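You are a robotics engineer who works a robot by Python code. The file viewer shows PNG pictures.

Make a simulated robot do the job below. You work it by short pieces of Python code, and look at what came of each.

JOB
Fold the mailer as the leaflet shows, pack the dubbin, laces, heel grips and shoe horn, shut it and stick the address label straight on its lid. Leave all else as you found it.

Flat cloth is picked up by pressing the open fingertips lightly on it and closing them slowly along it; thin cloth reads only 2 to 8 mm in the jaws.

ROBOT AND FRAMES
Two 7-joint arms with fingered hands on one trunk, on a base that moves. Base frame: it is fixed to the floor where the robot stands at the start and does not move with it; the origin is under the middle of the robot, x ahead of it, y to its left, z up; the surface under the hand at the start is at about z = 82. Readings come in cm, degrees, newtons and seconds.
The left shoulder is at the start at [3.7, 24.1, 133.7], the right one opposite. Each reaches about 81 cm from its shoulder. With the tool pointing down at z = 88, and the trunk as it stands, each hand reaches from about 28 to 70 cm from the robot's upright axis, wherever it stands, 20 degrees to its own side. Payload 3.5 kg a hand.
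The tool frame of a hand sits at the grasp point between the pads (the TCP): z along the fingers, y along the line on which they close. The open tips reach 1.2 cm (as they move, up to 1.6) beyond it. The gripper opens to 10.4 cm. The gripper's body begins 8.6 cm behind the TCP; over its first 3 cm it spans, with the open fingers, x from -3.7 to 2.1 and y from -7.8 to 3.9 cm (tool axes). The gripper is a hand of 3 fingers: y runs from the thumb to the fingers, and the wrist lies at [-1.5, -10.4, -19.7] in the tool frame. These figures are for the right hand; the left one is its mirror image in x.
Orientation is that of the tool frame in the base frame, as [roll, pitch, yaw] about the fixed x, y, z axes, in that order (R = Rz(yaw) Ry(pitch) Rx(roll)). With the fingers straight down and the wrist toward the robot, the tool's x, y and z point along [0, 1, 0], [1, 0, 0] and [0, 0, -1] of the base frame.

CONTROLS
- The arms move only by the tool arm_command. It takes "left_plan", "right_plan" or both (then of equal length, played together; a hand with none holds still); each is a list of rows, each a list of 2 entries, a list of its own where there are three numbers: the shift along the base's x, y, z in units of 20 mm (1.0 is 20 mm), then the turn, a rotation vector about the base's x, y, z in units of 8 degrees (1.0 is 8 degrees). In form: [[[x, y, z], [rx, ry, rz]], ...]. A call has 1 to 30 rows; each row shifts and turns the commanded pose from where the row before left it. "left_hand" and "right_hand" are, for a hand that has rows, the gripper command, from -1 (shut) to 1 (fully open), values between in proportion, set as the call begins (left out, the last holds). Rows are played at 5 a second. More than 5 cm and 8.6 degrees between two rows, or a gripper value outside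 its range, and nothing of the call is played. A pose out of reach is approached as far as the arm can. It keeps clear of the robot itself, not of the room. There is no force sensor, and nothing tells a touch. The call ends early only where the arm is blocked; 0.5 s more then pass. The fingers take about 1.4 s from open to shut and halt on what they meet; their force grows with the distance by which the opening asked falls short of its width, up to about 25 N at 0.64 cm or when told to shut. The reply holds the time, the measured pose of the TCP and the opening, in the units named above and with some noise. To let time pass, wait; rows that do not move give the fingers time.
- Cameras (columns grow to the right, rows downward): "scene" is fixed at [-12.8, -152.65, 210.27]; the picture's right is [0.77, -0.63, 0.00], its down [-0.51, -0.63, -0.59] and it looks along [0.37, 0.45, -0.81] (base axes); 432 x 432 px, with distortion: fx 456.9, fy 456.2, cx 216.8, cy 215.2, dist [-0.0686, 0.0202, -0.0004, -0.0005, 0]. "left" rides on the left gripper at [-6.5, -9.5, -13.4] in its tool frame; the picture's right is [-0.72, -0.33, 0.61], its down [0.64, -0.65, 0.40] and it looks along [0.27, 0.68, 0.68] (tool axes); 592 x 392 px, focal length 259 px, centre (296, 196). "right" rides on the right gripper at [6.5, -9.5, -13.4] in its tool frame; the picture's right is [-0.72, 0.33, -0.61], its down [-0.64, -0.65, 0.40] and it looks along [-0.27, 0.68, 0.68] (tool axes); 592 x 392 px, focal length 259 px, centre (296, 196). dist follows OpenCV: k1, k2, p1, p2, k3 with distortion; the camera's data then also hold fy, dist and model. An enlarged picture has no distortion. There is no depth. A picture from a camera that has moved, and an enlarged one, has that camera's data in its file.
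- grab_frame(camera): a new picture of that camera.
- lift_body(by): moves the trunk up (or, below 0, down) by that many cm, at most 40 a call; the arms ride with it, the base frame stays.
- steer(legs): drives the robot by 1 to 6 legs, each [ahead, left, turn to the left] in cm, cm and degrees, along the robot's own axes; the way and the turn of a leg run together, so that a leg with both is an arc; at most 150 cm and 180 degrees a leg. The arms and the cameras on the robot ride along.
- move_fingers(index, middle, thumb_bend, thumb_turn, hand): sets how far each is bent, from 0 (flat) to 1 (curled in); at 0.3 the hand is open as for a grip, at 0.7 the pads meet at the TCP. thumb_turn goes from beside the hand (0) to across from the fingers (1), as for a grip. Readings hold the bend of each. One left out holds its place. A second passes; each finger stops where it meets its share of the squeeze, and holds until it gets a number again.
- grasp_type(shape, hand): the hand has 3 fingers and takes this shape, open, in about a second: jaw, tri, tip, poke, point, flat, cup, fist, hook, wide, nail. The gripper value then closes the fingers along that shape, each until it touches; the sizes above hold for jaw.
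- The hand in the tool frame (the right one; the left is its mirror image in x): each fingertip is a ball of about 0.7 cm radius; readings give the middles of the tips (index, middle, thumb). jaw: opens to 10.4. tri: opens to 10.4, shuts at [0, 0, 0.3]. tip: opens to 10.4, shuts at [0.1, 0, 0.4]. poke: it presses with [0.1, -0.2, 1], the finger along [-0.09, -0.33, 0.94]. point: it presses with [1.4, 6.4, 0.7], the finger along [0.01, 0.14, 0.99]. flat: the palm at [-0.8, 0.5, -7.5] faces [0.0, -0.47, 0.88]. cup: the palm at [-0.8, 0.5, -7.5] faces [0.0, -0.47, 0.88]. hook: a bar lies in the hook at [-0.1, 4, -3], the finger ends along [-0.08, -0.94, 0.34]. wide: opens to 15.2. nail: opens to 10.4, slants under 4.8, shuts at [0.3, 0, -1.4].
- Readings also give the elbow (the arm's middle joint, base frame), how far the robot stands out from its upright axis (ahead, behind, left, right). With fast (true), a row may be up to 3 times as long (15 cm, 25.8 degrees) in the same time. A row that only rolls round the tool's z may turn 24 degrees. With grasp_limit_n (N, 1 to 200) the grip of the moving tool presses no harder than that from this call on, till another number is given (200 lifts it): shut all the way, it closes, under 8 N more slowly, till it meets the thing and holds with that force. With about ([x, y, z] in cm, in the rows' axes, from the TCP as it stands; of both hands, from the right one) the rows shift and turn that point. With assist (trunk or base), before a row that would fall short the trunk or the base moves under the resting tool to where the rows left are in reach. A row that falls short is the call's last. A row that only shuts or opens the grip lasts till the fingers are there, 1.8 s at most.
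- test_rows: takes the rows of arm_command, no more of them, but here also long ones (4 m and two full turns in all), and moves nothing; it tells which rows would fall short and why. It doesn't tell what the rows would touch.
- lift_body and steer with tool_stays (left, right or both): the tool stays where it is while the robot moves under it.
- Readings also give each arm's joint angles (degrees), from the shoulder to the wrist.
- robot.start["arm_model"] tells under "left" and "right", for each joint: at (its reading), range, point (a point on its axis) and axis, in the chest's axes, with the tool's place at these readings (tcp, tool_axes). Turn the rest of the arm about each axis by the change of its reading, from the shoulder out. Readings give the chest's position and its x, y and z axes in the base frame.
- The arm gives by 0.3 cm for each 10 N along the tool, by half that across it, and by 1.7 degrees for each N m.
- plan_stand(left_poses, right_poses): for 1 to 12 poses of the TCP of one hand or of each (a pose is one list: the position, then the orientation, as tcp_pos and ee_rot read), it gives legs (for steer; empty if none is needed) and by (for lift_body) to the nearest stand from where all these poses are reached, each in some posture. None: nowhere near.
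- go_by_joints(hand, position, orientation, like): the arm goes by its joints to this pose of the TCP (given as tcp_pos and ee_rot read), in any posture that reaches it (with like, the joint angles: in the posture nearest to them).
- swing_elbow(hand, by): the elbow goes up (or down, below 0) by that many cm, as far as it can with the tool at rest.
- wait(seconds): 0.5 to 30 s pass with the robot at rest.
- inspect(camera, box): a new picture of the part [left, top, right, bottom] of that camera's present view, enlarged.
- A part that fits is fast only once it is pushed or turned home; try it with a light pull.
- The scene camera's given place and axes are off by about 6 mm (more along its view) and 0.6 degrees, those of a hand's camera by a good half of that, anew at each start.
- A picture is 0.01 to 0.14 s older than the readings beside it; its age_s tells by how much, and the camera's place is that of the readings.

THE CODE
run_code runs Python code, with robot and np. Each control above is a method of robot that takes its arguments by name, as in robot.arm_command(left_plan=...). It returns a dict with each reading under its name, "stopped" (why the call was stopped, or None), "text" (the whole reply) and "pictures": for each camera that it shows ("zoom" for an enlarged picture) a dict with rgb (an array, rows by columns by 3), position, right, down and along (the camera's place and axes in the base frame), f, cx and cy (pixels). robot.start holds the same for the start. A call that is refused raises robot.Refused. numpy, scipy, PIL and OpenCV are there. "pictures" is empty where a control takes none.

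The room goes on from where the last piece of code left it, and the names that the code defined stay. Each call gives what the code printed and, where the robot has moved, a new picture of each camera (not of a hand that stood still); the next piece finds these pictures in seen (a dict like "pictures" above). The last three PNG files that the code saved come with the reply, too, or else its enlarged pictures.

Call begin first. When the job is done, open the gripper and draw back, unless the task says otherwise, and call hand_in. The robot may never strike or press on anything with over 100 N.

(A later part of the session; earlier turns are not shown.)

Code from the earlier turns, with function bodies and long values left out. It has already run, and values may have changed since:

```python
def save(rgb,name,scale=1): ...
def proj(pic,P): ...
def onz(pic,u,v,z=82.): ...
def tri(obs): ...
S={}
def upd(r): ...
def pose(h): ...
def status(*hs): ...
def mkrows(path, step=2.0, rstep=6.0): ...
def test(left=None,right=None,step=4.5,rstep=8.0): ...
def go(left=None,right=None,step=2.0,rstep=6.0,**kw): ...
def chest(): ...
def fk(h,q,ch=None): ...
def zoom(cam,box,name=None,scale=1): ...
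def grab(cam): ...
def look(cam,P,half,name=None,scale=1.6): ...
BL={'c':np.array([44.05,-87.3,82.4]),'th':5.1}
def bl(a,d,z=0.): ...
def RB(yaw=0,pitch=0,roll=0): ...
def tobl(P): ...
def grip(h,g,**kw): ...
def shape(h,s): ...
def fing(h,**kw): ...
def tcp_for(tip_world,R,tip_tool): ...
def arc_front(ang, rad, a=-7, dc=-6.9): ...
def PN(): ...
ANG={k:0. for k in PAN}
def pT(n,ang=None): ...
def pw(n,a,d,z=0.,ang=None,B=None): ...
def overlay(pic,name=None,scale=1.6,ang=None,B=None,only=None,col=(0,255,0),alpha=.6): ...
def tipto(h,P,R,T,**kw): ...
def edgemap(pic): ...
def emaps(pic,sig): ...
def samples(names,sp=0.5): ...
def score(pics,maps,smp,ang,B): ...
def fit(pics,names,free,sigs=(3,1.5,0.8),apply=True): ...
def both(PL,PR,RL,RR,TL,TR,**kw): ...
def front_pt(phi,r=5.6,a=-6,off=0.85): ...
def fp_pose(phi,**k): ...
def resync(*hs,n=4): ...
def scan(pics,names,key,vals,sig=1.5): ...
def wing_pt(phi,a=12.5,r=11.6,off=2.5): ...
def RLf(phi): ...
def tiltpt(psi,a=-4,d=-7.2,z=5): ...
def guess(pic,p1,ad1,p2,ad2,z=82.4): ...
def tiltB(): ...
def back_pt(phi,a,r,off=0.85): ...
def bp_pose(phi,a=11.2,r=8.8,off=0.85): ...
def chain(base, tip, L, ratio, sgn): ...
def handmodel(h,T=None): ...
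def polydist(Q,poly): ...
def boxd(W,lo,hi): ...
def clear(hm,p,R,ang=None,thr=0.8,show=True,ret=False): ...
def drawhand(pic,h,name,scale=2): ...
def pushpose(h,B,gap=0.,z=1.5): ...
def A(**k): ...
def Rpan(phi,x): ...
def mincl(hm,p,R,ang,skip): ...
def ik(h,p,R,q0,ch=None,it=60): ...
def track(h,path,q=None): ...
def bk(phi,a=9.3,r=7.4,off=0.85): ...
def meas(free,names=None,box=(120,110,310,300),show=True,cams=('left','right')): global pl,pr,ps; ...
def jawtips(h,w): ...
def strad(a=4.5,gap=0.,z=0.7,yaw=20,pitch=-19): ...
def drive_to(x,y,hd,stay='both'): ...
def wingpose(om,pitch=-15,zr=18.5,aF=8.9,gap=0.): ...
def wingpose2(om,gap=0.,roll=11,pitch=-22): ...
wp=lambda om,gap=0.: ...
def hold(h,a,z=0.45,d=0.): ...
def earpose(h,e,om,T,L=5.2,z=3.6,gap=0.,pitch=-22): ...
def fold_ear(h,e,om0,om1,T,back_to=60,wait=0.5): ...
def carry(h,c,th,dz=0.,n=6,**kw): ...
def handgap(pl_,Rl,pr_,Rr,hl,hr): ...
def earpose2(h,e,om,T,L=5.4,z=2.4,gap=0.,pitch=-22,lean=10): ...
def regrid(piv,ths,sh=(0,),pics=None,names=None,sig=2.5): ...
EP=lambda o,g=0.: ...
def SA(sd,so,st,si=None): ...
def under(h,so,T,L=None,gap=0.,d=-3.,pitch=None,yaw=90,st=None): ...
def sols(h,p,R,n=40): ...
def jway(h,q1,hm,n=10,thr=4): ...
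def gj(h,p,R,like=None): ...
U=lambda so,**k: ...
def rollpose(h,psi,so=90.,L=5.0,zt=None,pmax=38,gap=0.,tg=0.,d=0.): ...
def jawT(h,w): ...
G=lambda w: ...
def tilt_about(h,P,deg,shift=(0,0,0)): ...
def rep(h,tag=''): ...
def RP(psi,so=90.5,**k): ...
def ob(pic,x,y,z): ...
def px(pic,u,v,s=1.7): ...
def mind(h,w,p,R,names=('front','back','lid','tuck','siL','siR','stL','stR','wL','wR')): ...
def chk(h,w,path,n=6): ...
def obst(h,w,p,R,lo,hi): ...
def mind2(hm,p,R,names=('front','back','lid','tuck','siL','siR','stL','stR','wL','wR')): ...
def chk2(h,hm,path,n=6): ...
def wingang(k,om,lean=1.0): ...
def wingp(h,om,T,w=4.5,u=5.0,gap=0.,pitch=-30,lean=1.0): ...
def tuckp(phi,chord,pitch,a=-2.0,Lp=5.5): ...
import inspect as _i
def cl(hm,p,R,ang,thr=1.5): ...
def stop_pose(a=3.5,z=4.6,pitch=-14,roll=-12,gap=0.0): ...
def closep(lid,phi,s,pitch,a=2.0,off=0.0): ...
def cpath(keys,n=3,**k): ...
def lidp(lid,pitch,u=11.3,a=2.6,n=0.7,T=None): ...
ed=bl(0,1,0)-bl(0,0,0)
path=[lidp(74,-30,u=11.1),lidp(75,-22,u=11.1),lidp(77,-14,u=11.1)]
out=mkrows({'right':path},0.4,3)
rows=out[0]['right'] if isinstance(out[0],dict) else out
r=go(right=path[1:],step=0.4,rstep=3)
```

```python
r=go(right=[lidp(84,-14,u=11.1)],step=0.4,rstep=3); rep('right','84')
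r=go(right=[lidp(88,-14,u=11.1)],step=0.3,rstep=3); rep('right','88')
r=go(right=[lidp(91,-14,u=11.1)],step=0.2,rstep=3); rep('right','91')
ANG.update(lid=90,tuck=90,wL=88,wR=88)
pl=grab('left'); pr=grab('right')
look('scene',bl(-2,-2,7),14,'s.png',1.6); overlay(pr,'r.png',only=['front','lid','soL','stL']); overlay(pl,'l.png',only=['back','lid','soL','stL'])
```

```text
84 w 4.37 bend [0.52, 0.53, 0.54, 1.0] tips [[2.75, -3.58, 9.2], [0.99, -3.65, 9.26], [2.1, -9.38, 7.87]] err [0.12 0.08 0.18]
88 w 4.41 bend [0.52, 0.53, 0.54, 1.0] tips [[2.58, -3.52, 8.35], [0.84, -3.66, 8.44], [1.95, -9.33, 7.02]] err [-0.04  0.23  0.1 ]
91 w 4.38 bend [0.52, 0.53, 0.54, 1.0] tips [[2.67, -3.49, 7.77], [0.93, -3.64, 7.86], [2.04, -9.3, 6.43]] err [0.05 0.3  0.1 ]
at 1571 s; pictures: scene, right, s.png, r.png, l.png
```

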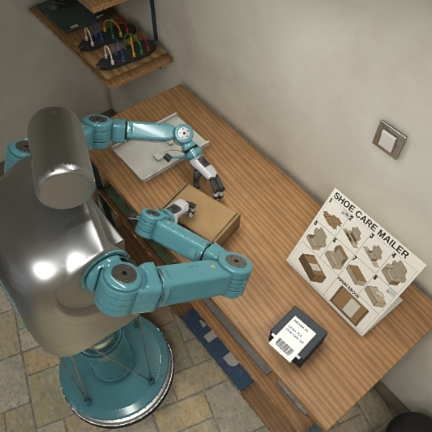

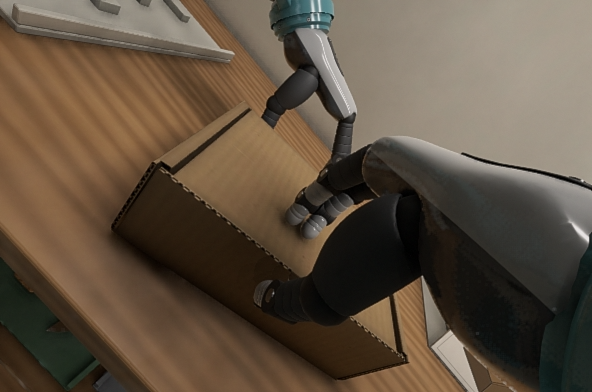

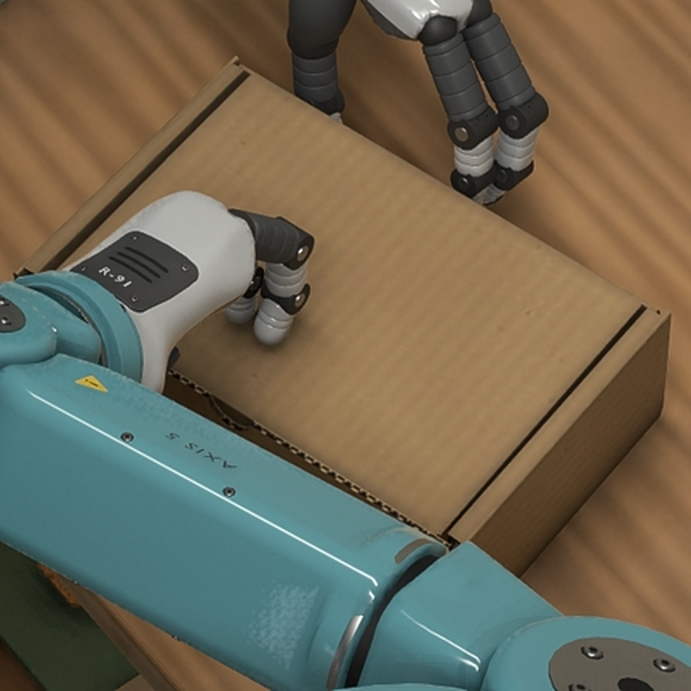

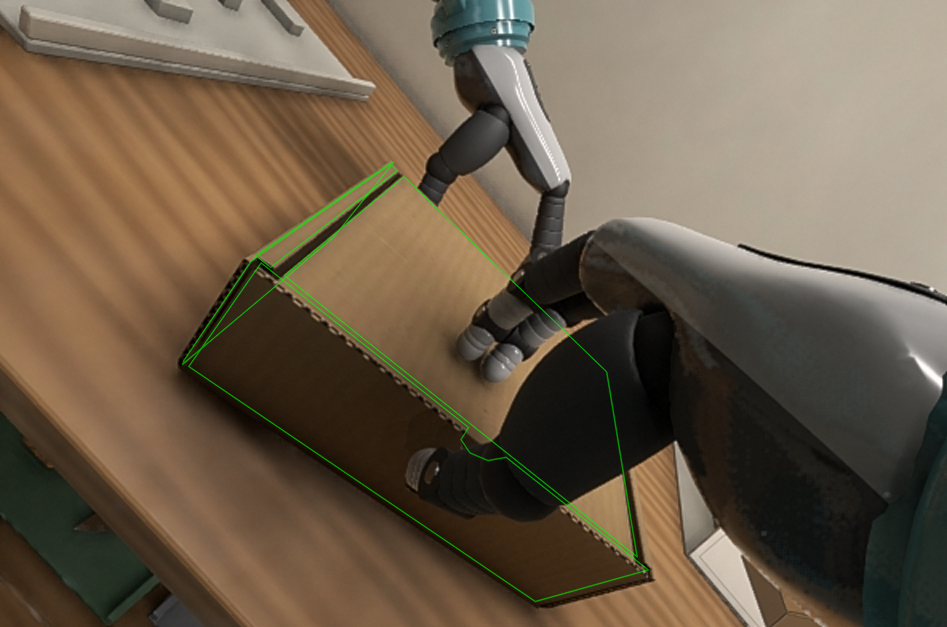

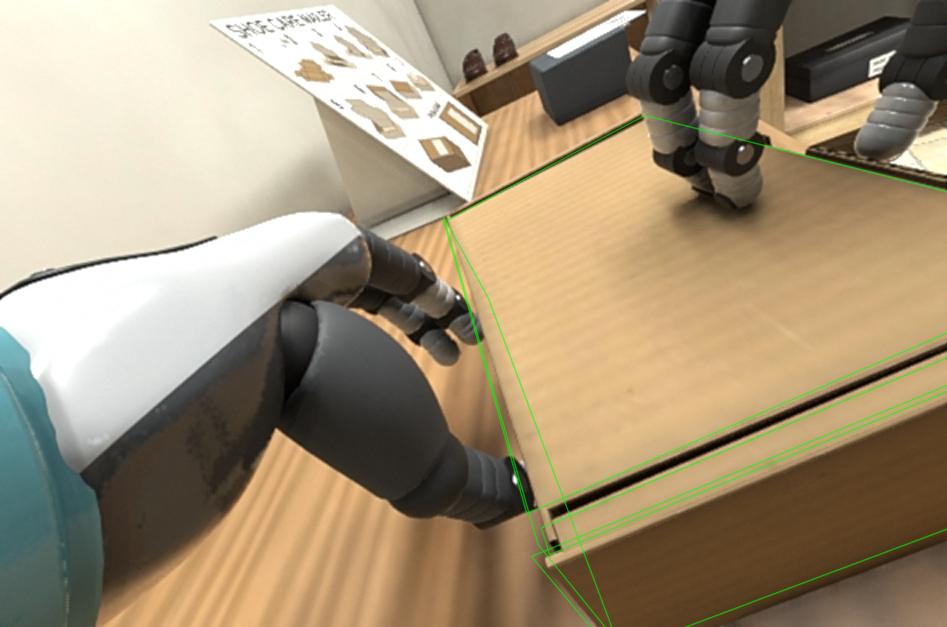

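```python
r=go(right=[lidp(92.5,-14,u=11.0)],step=0.15,rstep=3); rep('right','92.5')
upd(robot.wait(seconds=8)); rep('right','held')
pl0=grab('left')
p,R=pose('right')
r=go(right=[(p+np.array([0,0,0.8]),R)],step=0.2)
r=go(right=[(p+np.array([-2,0,5]),R)],step=1.0)
upd(robot.wait(seconds=3))
pl=grab('left'); pr=grab('right')
from PIL import Image
Image.fromarray(np.vstack([pl0['rgb'],pl['rgb']])).resize((888,1176),Image.LANCZOS).save('l.png')
look('scene',bl(-2,-2,7),14,'s.png',1.6); overlay(pr,'r.png',only=['front','lid','soL','stL'])
```

```text
92.5 w 4.45 bend [0.52, 0.53, 0.54, 1.0] tips [[2.7, -3.54, 7.58], [0.96, -3.48, 7.55], [2.07, -9.35, 6.22]] err [0.08 0.16 0.19]
held w 4.42 bend [0.52, 0.53, 0.54, 1.0] tips [[2.78, -3.52, 7.62], [1.04, -3.66, 7.65], [2.15, -9.32, 6.27]] err [0.15 0.19 0.23]
at 1588 s; pictures: scene, right, l.png, s.png, r.png
```

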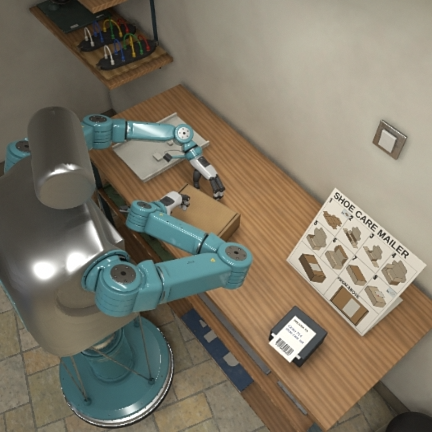

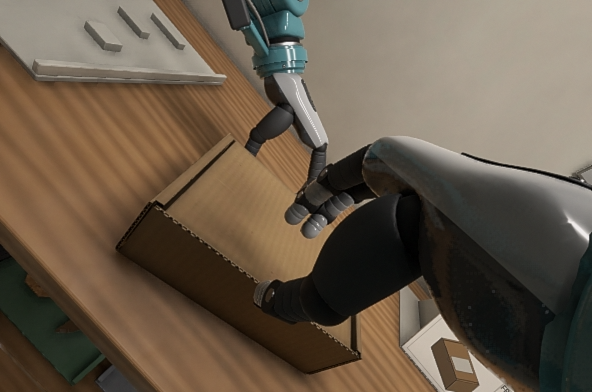

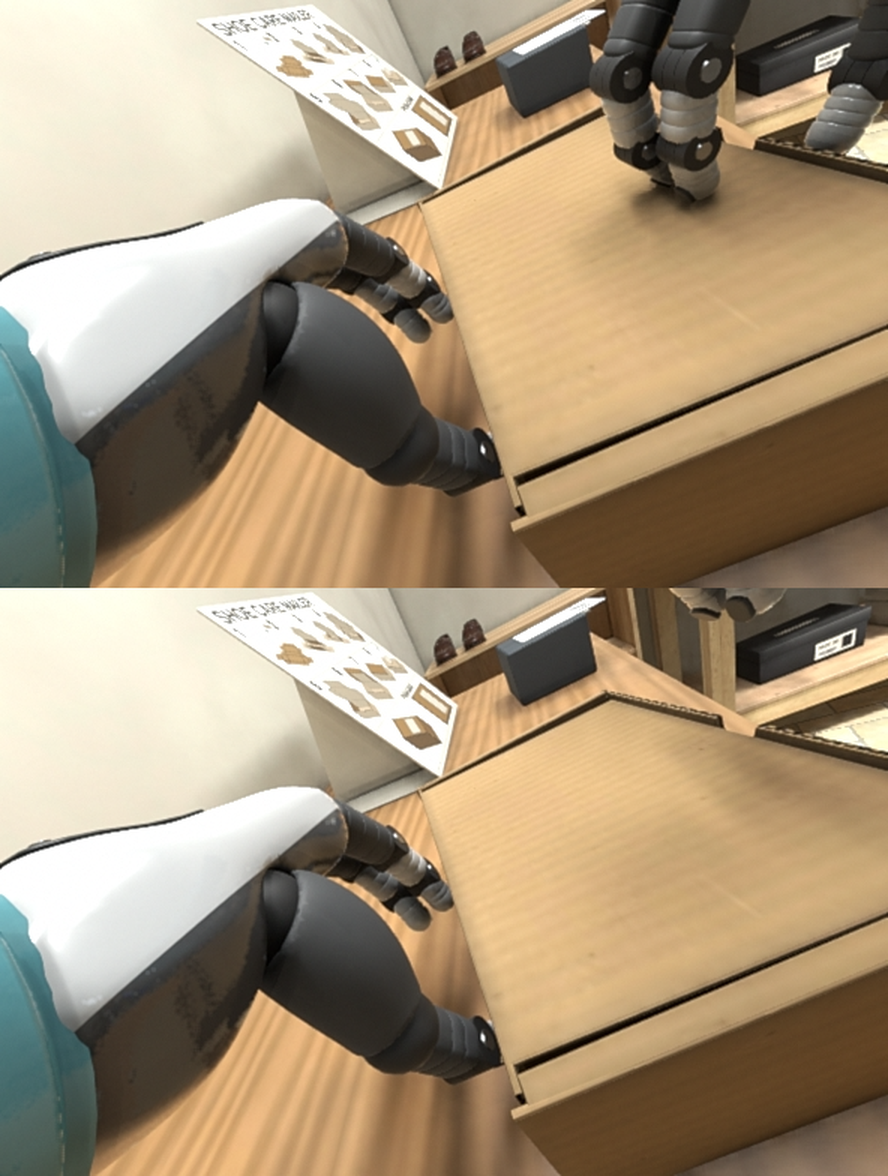

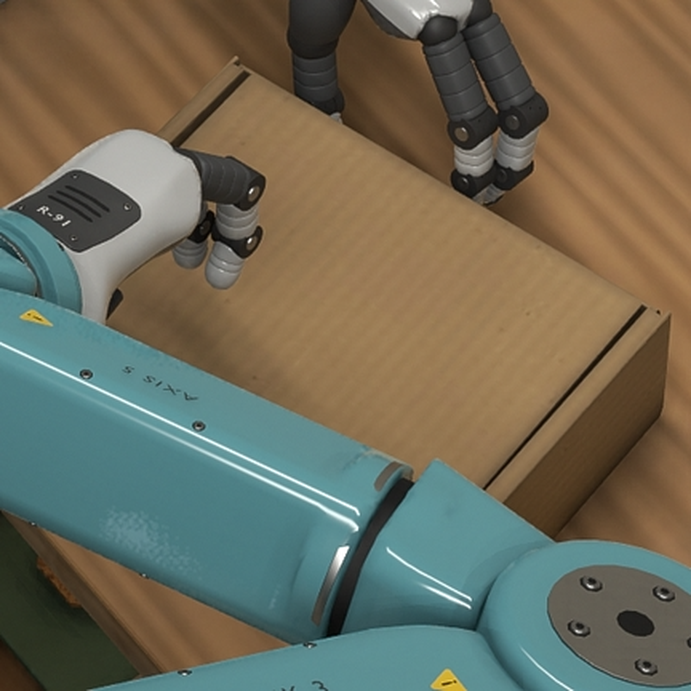

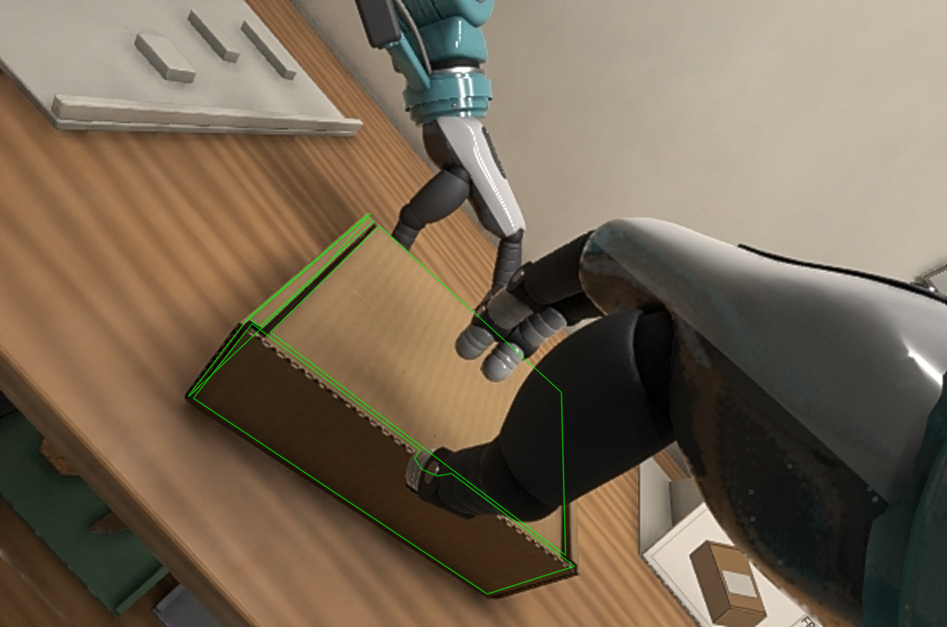

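```python
ANG.update(lid=92)
pL,RL=pose('left'); p,R=pose('right')
r=go(left=[(pL+ed*1.5,RL),(pL+ed*1.5+np.array([0,0,12]),RL),(np.array([42,-58,103.]),RB(-70,-20))],step=1.5); print(r['ok'])
r=go(right=[(p+np.array([0,0,7]),R)],step=2); print(r['ok'])
z1=zoom('scene',[280,180,432,340],'a.png',1.0)
z2=zoom('scene',[260,295,335,370],'b.png',1.0)
print(z1['rgb'].shape,z2['rgb'].shape)
```

```text
True
True
(432, 432, 3) (432, 432, 3)
at 1594 s; pictures: scene, right, left, a.png, b.png
```

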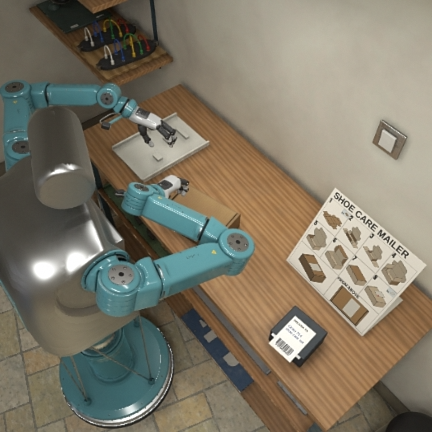

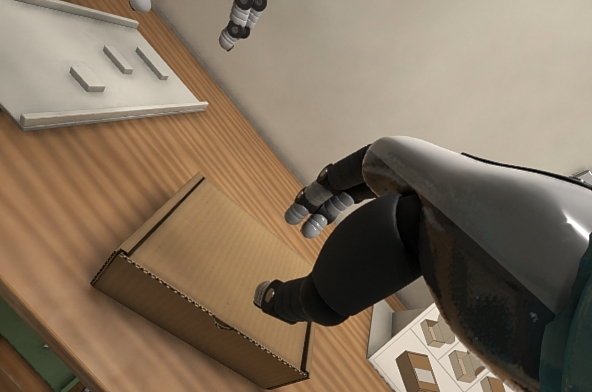

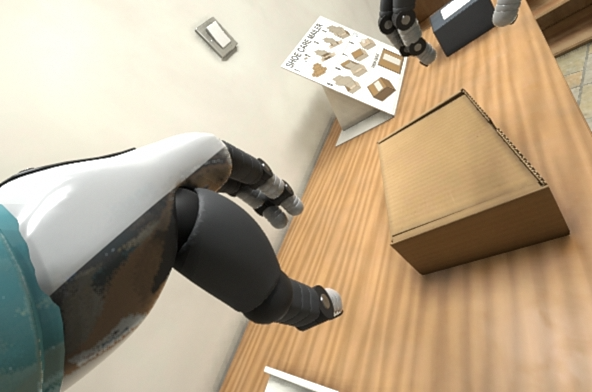

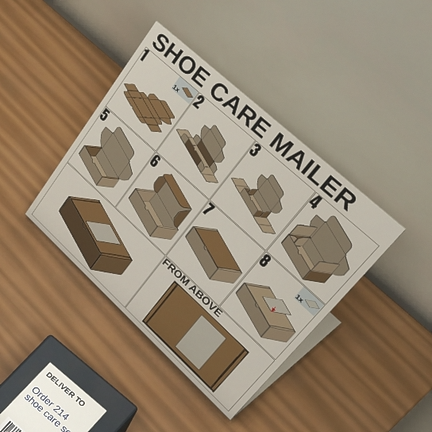

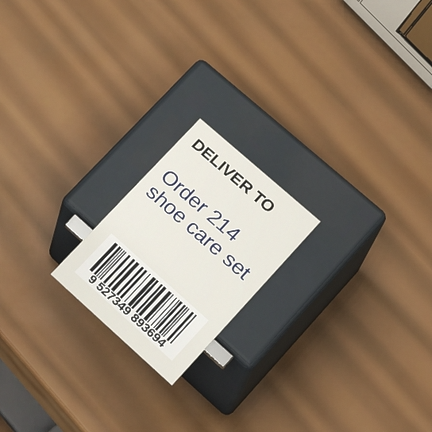

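```python
z3=zoom('scene',[318,262,392,336],'a.png',2.2)
z4=zoom('scene',[286,232,350,296],'b.png',2.2)
z2=zoom('scene',[260,295,335,370],'c.png',2.2)
```

```text
at 1594 s; pictures: a.png, b.png, c.png
```

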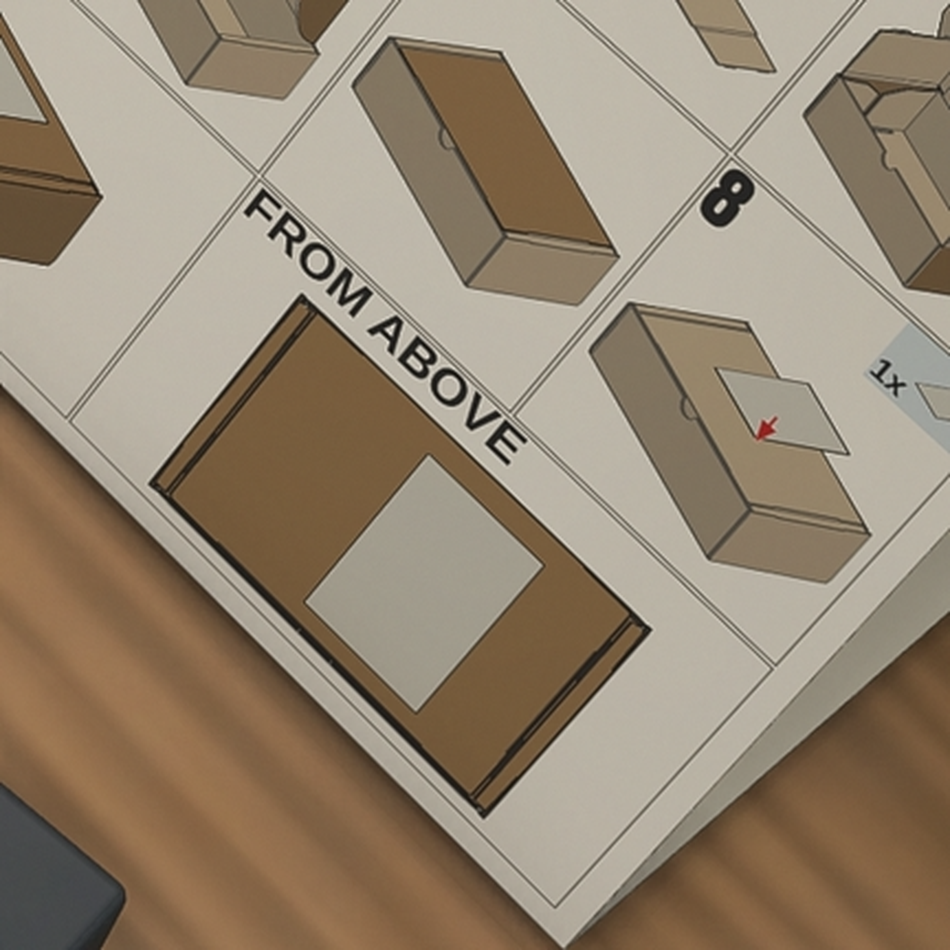

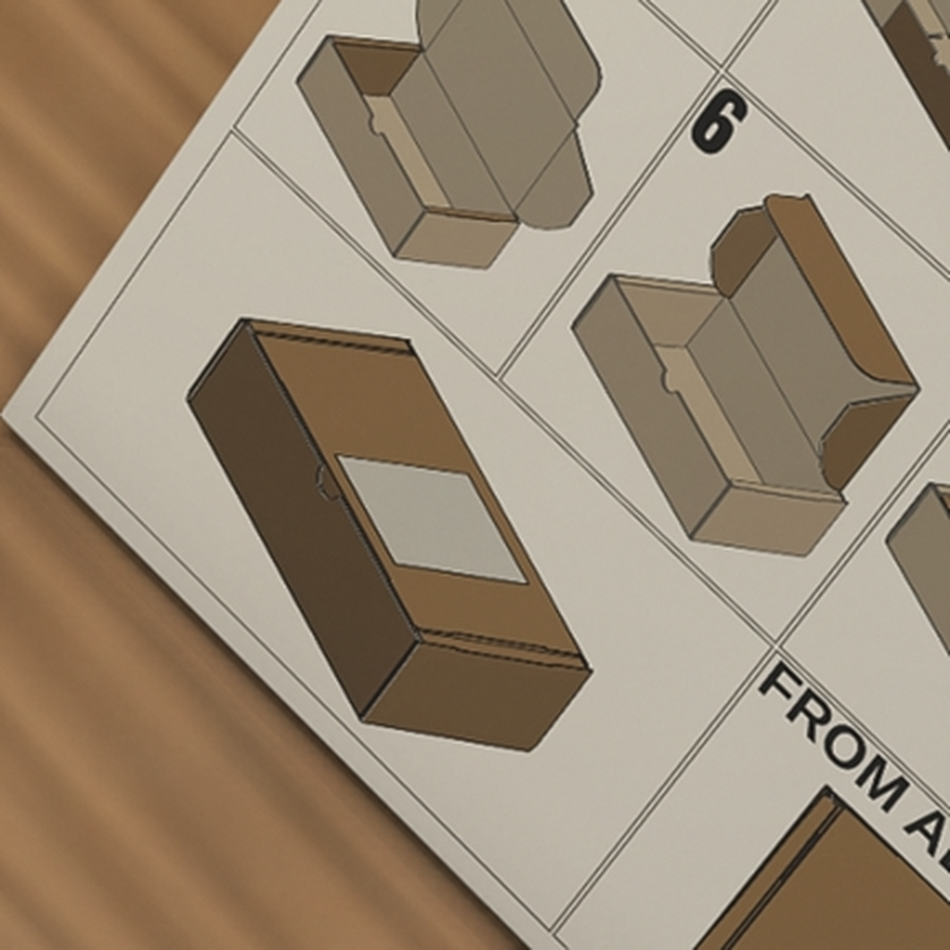

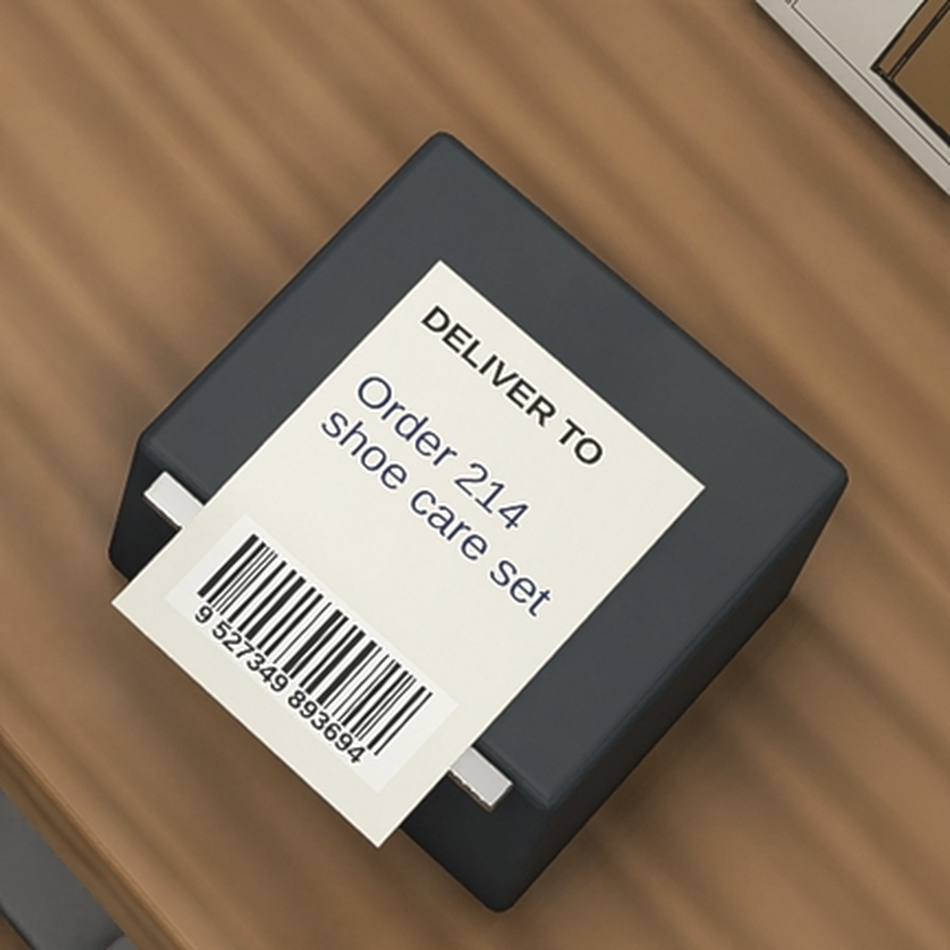

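```python
import cv2
src=np.float32([[302,295],[650,628],[484,816],[150,484]]); dst=np.float32([[11.4,7.3],[-11.4,7.3],[-11.4,-7.3],[11.4,-7.3]])
H=cv2.getPerspectiveTransform(src,dst)
lab=cv2.perspectiveTransform(np.float32([[[429,455],[543,565],[416,712],[305,602]]]),H)[0]; print(lab, lab.mean(0))
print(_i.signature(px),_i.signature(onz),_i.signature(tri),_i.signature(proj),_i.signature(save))
def ray(pic,u,v):
    d=np.array(pic['along'])+np.array(pic['right'])*(u-pic['cx'])/pic['f']+np.array(pic['down'])*(v-pic['cy'])/pic['f']
    return np.array(pic['position']),d/np.linalg.norm(d)
def hit(pic,u,v,z):
    o,d=ray(pic,u,v); return o+d*(z-o[2])/d[2]
LC=[(440,261),(705,487),(380,847),(112,602)]
for z in (88,88.5,89):
    P=np.array([hit(z2,(u+.5)/2.2-.5,(v+.5)/2.2-.5,z) for u,v in LC]); print(z,np.round(P,2).tolist(),np.round([np.linalg.norm(P[i]-P[(i+1)%4]) for i in range(4)],2))
for u,v in [(442,132),(848,472),(553,808),(138,443)]: print(np.round(hit(z2,u/2.2,v/2.2,88.5),2))
for u,v in [(110,555),(500,911),(792,590)]: print(np.round(hit(z2,u/2.2,v/2.2,82.25),2))
```

```text
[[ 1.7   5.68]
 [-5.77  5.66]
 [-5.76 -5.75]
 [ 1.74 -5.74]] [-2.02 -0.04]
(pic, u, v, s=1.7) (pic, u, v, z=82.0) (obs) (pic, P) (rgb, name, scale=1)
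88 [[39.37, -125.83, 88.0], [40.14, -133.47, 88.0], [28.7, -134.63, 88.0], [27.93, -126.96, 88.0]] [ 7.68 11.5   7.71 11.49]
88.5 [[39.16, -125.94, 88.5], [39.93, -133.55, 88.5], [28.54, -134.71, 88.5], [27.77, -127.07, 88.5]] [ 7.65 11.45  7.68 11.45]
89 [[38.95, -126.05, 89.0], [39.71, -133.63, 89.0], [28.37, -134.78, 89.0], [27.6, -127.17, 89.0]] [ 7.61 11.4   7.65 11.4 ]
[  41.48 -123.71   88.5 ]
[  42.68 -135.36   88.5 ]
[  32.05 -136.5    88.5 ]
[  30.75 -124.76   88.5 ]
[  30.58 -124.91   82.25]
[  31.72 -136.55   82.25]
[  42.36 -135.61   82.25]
at 1594 s; pictures: none, as the robot has not moved
```

```python
from scipy.spatial.transform import Rotation as Rot_
def RW(yaw,pitch,roll=0): return RB(yaw-BL['th'],pitch,roll)
def p6(p,R): return list(map(float,p))+list(map(float,Rot_.from_matrix(R).as_euler('xyz',degrees=True)))
pick=(np.array([29.0,-130.8,88.5]),RW(5.8,-85)); pre=(np.array([23.0,-131.4,88.7]),RW(5.8,-85))
place=(bl(-2,-4.7,10.3),RB(0,-72)); up=(bl(-2,-4.7,16),RB(0,-80))
lp=(bl(-2,4,8),RB(-60,-20))
o=robot.plan_stand(right_poses=[p6(*x) for x in (pre,pick,up,place)],left_poses=[p6(*lp)]); print(o['text'])
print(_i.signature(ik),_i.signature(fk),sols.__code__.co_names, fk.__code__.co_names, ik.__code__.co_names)
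```

```text
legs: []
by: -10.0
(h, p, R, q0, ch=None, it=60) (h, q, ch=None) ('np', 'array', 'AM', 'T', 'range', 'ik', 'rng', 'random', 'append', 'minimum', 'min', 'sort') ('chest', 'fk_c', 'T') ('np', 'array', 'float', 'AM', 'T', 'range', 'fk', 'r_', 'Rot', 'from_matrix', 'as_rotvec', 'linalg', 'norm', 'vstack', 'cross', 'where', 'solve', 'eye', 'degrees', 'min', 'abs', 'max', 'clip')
at 1594 s; pictures: scene
```

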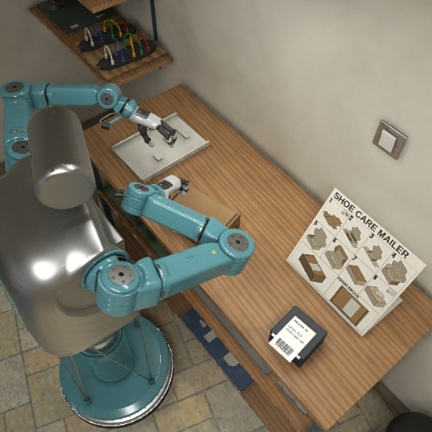

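```python
c0=chest(); print(c0)
q0=np.array(S['right_joint angles'])
o=ik('right',*pose('right'),q0); print(o)
print(type(fk('right',q0)),[np.shape(x) for x in fk('right',q0)])
```

```text
(array([ -1.82, -80.13, 121.34]), array([[ 0.99,  0.01,  0.12],
       [-0.01,  1.  , -0.  ],
       [-0.12,  0.  ,  0.99]]))
(array([  80.34,   14.23,  -83.85,  136.12,   26.85, -110.24,   88.85]), np.float64(0.0005730244210691406), array([[   0.  ,  -97.5 ,  121.1 ],
       [  -0.06, -104.2 ,  121.1 ],
       [   8.32, -106.5 ,  118.59],
       [  28.68, -109.11,  112.83],
       [  26.82, -100.06,  114.33],
       [  17.78,  -83.97,  118.55],
       [  21.96,  -82.96,  115.11]]))
<class 'tuple'> [(3,), (3, 3), (7, 3), (7, 3)]
at 1594 s; pictures: none, as the robot has not moved
```

```python
RNG=np.array(robot.start['arm_model']['right']['range'])
base0=np.array([-6.37,-79.99])
def chs(x,y,dz): return (c0[0]+np.array([x-base0[0],y-base0[1],dz]),c0[1])
def interp(A_,B_,n):
    rv=Rot_.from_matrix(B_[1]@A_[1].T).as_rotvec()
    return [(A_[0]+(B_[0]-A_[0])*t,Rot_.from_rotvec(rv*t).as_matrix()@A_[1]) for t in np.linspace(0,1,n+1)[1:]]
def follow(h,q,poses,ch,n=4):
    out=[]
    prev=fk(h,q,ch)[:2]
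    for P in poses:
        for x in interp(prev,P,n): q,e,pts=ik(h,x[0],x[1],q,ch)
        out.append((q.copy(),e,pts)); prev=P
    return out
for x,y,dz in [(-14,-92,-10),(-20,-92,-10),(-20,-100,-15),(-26,-92,-15),(-20,-88,-20),(-20,-115,-10)]:
    ch=chs(x,y,dz); print('base',x,y,dz)
    for nm,qq in (('cur',q0),('alt',np.array([6,109,-69,126,44,68,2.]))):
        o=follow('right',qq,[pre,pick,up,place],ch,n=6)
        for (q,e,pts),t in zip(o,('pre','pick','up','place')):
            if t!='up': print('  ',nm,t,np.round(q),round(e,2),'elb',np.round(pts[3]),'marg',round(min((q-RNG[:,0]).min(),(RNG[:,1]-q).min())))
```

```text
base -14 -92 -10
   cur pre [  70.   78. -140.  111.  -96. -108.  152.] 0.0 elb [  -2. -145.  106.] marg 7
   cur pick [  73.   73. -136.  106.  -89. -103.  154.] 0.02 elb [   1. -145.  105.] marg 11
   cur place [  70.    5. -108.  100.  -50.  -93.  103.] 0.01 elb [  19. -116.   97.] marg 22
   alt pre [ 12.  82. -75. 111.  78.  97. -26.] 0.0 elb [  -7. -146.  104.] marg 18
   alt pick [ 19.  77. -71. 106.  81.  87. -25.] 0.02 elb [  -5. -145.  102.] marg 28
   alt place [ 36.   5. -73. 100. 105.  61. -95.] 0.01 elb [   8. -116.   85.] marg 28
base -20 -92 -10
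   cur pre [  66.   75. -127.  105.  -91.  -99.  155.] 0.0 elb [  -6. -145.  105.] marg 16
   cur pick [  69.   69. -124.   98.  -85.  -94.  158.] 0.02 elb [  -3. -144.  104.] marg 14
   cur place [  71.    5. -104.   90.  -49.  -83.  108.] 0.01 elb [  13. -116.   97.] marg 28
   alt pre [ 16.  77. -68. 105.  80.  87. -24.] 0.0 elb [ -11. -145.  102.] marg 28
   alt pick [ 23.  70. -65.  98.  81.  77. -22.] 0.02 elb [  -9. -144.   99.] marg 38
   alt place [ 41.   3. -68.  90. 107.  55. -88.] 0.01 elb [   4. -115.   87.] marg 26
base -20 -100 -15
   cur pre [  75.   74. -130.  123.  -89.  -96.  137.] 0.0 elb [  -5. -153.  100.] marg 17
   cur pick [  78.   67. -126.  115.  -81.  -92.  140.] 0.0 elb [  -1. -151.  100.] marg 21
   cur place [  76.   -9. -101.   79.  -40.  -82.  104.] 0.01 elb [  14. -117.   95.] marg 14
   alt pre [ 19.  76. -67. 123.  84.  81. -42.] 0.0 elb [ -11. -153.   97.] marg 21
   alt pick [ 26.  69. -64. 115.  87.  72. -41.] 0.02 elb [  -8. -151.   94.] marg 29
   alt place [ 48. -11. -69.  79. 111.  58. -94.] 0.01 elb [   6. -116.   85.] marg 12
base -26 -92 -15
   cur pre [  69.   78. -114.  107.  -88.  -84.  156.] 0.0 elb [ -13. -145.  101.] marg 16
   cur pick [  71.   70. -112.   97.  -83.  -80.  158.] 0.02 elb [  -9. -144.  100.] marg 14
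   cur place [ 76.   5. -97.  83. -44. -72. 108.] 0.01 elb [   8. -116.   95.] marg 28
   alt pre [ 22.  78. -61. 107.  85.  74. -24.] 0.0 elb [ -16. -145.   98.] marg 37
   alt pick [ 30.  69. -59.  97.  84.  65. -22.] 0.02 elb [ -13. -143.   94.] marg 47
   alt place [ 51.   1. -65.  83. 115.  50. -90.] 0.01 elb [   2. -114.   85.] marg 24
base -20 -88 -20
   cur pre [  77.   96. -119.  117.  -95.  -79.  162.] 0.0 elb [ -15. -142.  100.] marg 10
   cur pick [  79.   87. -117.  110.  -89.  -76.  161.] 0.02 elb [ -10. -142.   99.] marg 11
   cur place [ 82.  15. -99. 108. -37. -84. 100.] 0.01 elb [  15. -117.   93.] marg 31
   alt pre [ 22.  96. -68. 117.  89.  85. -18.] 0.0 elb [ -13. -142.  102.] marg 27
   alt pick [ 27.  87. -62. 110.  90.  73. -19.] 0.02 elb [ -11. -142.   98.] marg 34
   alt place [  53.   11.  -68.  108.  129.   62. -104.] 0.01 elb [   9. -116.   81.] marg 34
base -20 -115 -10
   cur pre [  69.   38. -133.  117.  -80. -115.  116.] 0.02 elb [   7. -156.   98.] marg 0
   cur pick [  72.   35. -129.  108.  -71. -109.  124.] 0.0 elb [   9. -155.   99.] marg 6
   cur place [ 60. -23. -91.  26. -62. -65. 115.] 17.02 elb [   8. -125.   95.] marg 0
   alt pre [ 15.  45. -66. 117.  76.  72. -63.] 0.01 elb [  -9. -159.   88.] marg 27
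   alt pick [ 22.  40. -64. 108.  80.  67. -59.] 0.02 elb [  -6. -157.   88.] marg 36
   alt place [ 60. -23. -91.  26. 118.  64. -65.] 17.02 elb [   8. -125.   95.] marg 0
at 1594 s; pictures: none, as the robot has not moved
```

```python
r=drive_to(-22,-96,0,stay=None); print(S['robot x, y, heading'])
resync('left','right'); status()
r=robot.lift_body(by=-14,tool_stays='both'); upd(r); print(r['stopped'],S['chest position'])
resync('left','right')
view=(np.array([22.,-134,99]),RW(6,-35))
print(test(right=[view]))
```

```text
base [-22.1, -96.0, 0.0] chest [-17.54, -96.22, 121.47]
[-22.1, -96.0, 0.0]
left p [ 26.05 -73.74 102.94] err [ 0.  0. -0.] roterr [-0.  0.  0.] w 6.09 bend [0.47, 0.47, 0.46, 1.0] 
   tips [[27.61, -77.12, 103.82], [29.01, -76.05, 103.78], [24.03, -70.89, 101.34]] 
   q [81.6, 75.1, -78.4, 115.4, 107.9, -35.0, -27.9] elbow [-5.16, -43.55, 119.0]
right p [ 16.26 -94.62 101.8 ] err [ 0.  0. -0.] roterr [-0. -0.  0.] w 4.41 bend [0.52, 0.53, 0.54, 1.0] 
   tips [[19.02, -93.26, 102.06], [19.47, -94.93, 102.12], [13.56, -95.33, 100.73]] 
   q [80.2, 14.3, -84.0, 136.1, 26.8, -110.3, 88.9] elbow [13.42, -124.52, 112.81]
None [-12.61, -96.04, 107.68]
right hand would fall short: row 1, 2, 3, 4, 5, 6, 7, 8, 9 (row 1: joint 4 at its end (1 is at the shoulder); short by 0.4 cm and 0.0 degrees; the last pose is in reach with the trunk moved by 10.0 cm; with assist the robot looks for a place from which the rows are in reach)
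right fingertips at the last pose, as now bent (base frame): [[24.6, -133.1, 100.4], [24.8, -134.7, 100.4], [19.8, -134.2, 97.1]]
at 1603 s; pictures: scene, right, left
```

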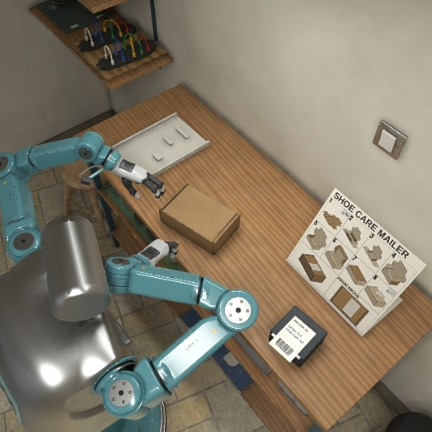

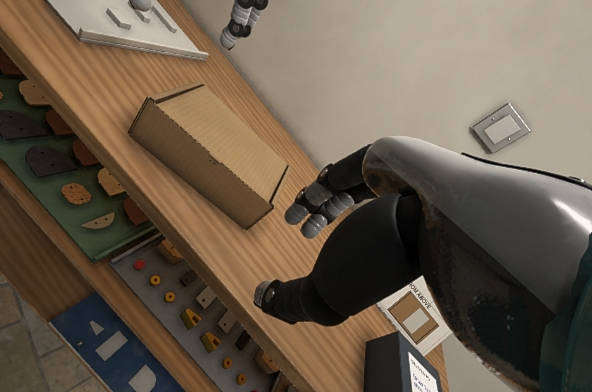

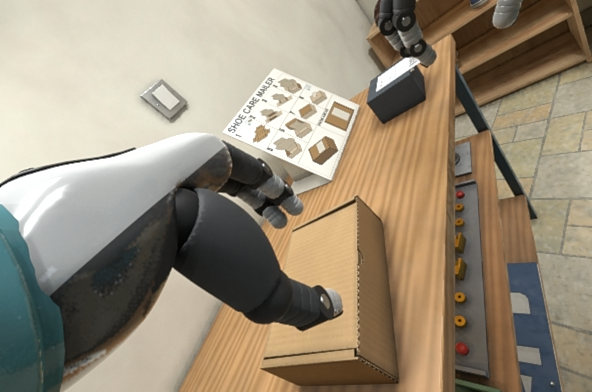

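```python
r=robot.steer(legs=[[-5,0,0]],tool_stays='both'); upd(r); print(r['stopped'],S['robot x, y, heading'])
resync('left','right')
p,R=pose('right')
view=(np.array([27.,-137,99]),RW(6,-35))
path=[(np.array([27,-100,101.]),RW(10,-30)),view]
print(test(right=path))
r=go(right=path,step=3,right_hand=G(3.0)); print(r['ok']); rep('right'); print(S['right_joint angles'])
vr=grab('right'); save(vr['rgb'],'r.png',1.6)
Lc=np.array([33.85,-130.3,88.5])
v1=look('right',Lc,8,'a.png',1.6)
```

```text
None [-26.66, -96.06, 0.1]
every row is in reach
right fingertips at the last pose, as now bent (base frame): [[29.7, -136.0, 100.4], [29.9, -137.7, 100.3], [24.8, -137.2, 97.0]]
True
 w 2.97 bend [0.58, 0.58, 0.58, 1.0] tips [[-51.98, -24.5, 17.62], [-53.66, -24.72, 17.61], [-52.05, -28.31, 15.07]] err [-0.11  0.18  0.05]
[97.1, 101.7, -77.8, 127.6, 50.4, -28.8, 46.2]
at 1612 s; pictures: scene, right, r.png, a.png
```

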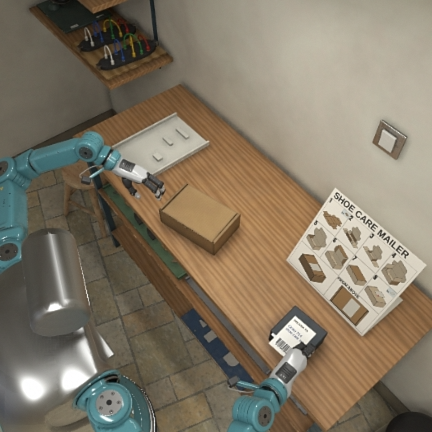

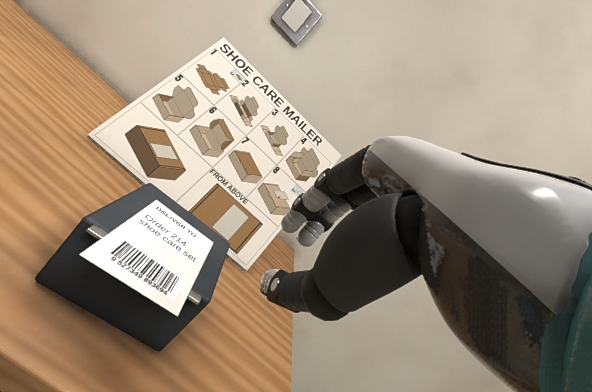

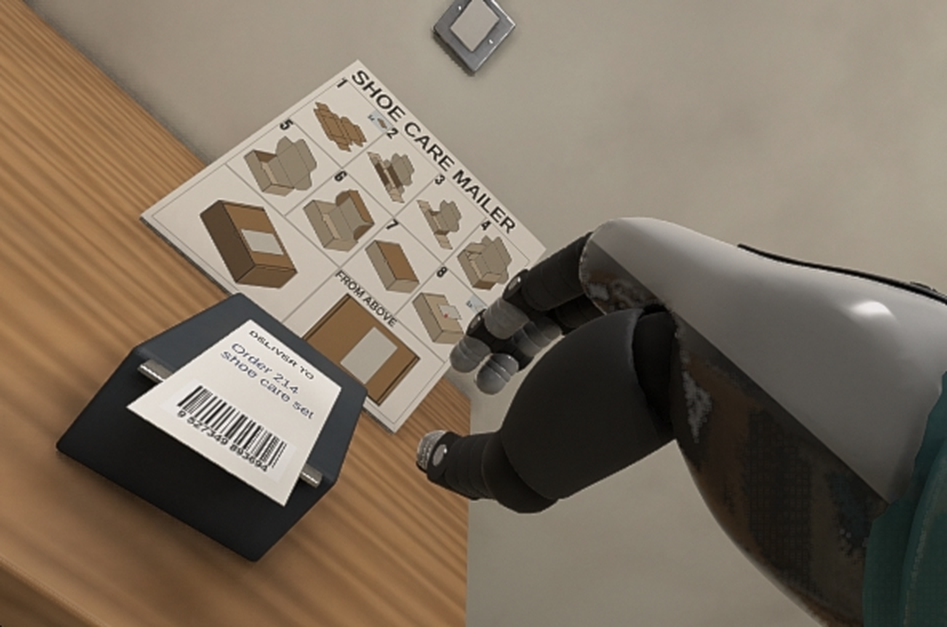

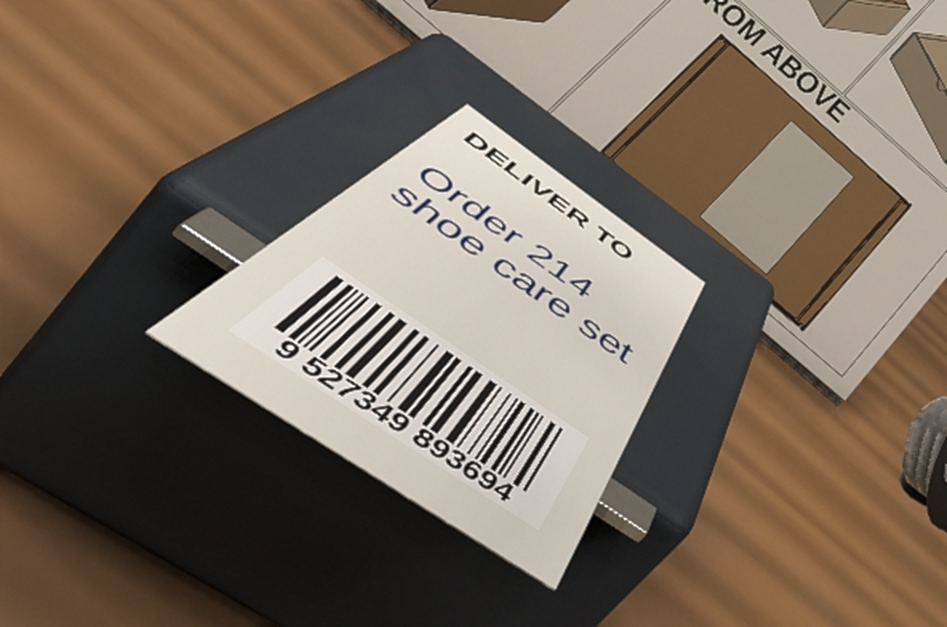

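```python
def tri2(obs):
    A_=np.zeros((3,3)); b=np.zeros(3); rs=[]
    for pic,u,v,s in obs:
        o,d=ray(pic,(u+.5)/s-.5,(v+.5)/s-.5); M=np.eye(3)-np.outer(d,d); A_+=M; b+=M@o; rs.append((o,M))
    P=np.linalg.solve(A_,b); return P,[round(float(np.linalg.norm(M@(P-o))),2) for o,M in rs]
V1=[(467,104),(706,283),(557,590),(146,332)]
for a_,b_ in list(zip(LC,V1))+[((144,495),(181,227)),((497,809),(648,533))]:
    P,e=tri2([(z2,*a_,2.2),(v1,*b_,1.6)]); print(np.round(P,2),e)
for z in (88,88.5,89,89.5):
    P=np.array([hit(v1,(u+.5)/1.6-.5,(v+.5)/1.6-.5,z) for u,v in V1]); print(z,np.round(P[:,:2],2).tolist(),np.round([np.linalg.norm(P[i]-P[(i+1)%4]) for i in range(4)],2))
pre=(np.array([22.0,-131.5,89.0]),RW(5.8,-85)); pick=(np.array([29.0,-130.8,88.8]),RW(5.8,-85))
print(test(right=[(np.array([22,-133,95.]),RW(6,-60)),pre,pick]))
```

```text
[  38.72 -126.16   89.54] [0.01, 0.01]
[  39.44 -133.76   89.6 ] [0.04, 0.04]
[  28.2  -134.9    89.42] [0.06, 0.06]
[  27.52 -127.22   89.26] [0.01, 0.01]
[  29.75 -125.86   89.24] [0.02, 0.02]
[  30.78 -135.87   89.33] [0.03, 0.03]
88 [[41.49, -125.55], [42.38, -133.98], [29.7, -135.21], [28.83, -126.81]] [ 8.48 12.74  8.45 12.73]
88.5 [[40.59, -125.75], [41.46, -133.93], [29.15, -135.12], [28.31, -126.97]] [ 8.23 12.36  8.19 12.35]
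89 [[39.69, -125.94], [40.53, -133.87], [28.61, -135.03], [27.79, -127.13]] [ 7.97 11.98  7.94 11.96]
89.5 [[38.79, -126.14], [39.61, -133.81], [28.06, -134.93], [27.27, -127.29]] [ 7.72 11.6   7.68 11.58]
every row is in reach
right fingertips at the last pose, as now bent (base frame): [[29.6, -130.1, 90.9], [29.8, -131.8, 90.9], [29.2, -130.7, 86.5]]
at 1612 s; pictures: scene
```

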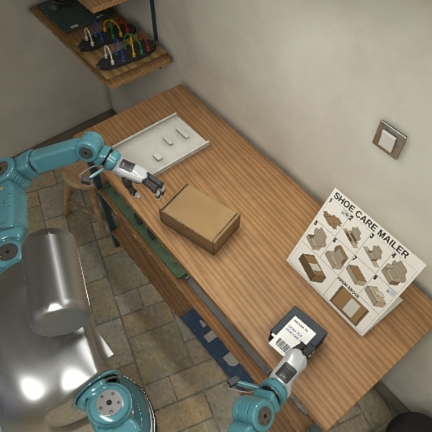

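```python
eL=np.array([np.cos(np.radians(5.5)),np.sin(np.radians(5.5)),0]); E0=np.array([27.86,-131.05,89.35])
Rg=RW(5.5,-88)
pre=(E0-eL*5,Rg)
r=go(right=[(np.array([22,-133,95.]),RW(6,-60)),pre],step=2,rstep=6); print(r['ok']); rep('right'); status()
v2=look('right',E0+eL*1,7,'a.png',1.6)
look('scene',E0,12,'b.png',1.6)
```

```text
True
 w 2.97 bend [0.58, 0.58, 0.58, 1.0] tips [[-45.39, -28.96, 9.03], [-47.06, -29.18, 9.03], [-45.93, -29.27, 4.5]] err [-0.02 -0.01 -0.14]
left p [ 26.13 -73.53 103.08] err [ 0.   -0.   -0.01] roterr [-0. -0.  0.] w 6.09 bend [0.47, 0.47, 0.46, 1.0] 
   tips [[27.7, -76.9, 103.96], [29.1, -75.83, 103.91], [24.1, -70.68, 101.49]] 
   q [102.5, 71.1, -65.9, 110.9, 112.0, -55.6, -16.5] elbow [-3.39, -44.32, 107.72]
right p [  22.88 -131.56   89.21] err [-0.   -0.03 -0.14] roterr [0.  0.  0.1] w 2.97 bend [0.58, 0.58, 0.58, 1.0] 
   tips [[23.28, -130.92, 91.44], [23.46, -132.6, 91.43], [23.11, -131.52, 86.9]] 
   q [93.0, 72.1, -141.9, 113.7, -86.4, -101.5, 147.3] elbow [-5.36, -148.43, 102.65]
at 1616 s; pictures: scene, right, a.png, b.png
```

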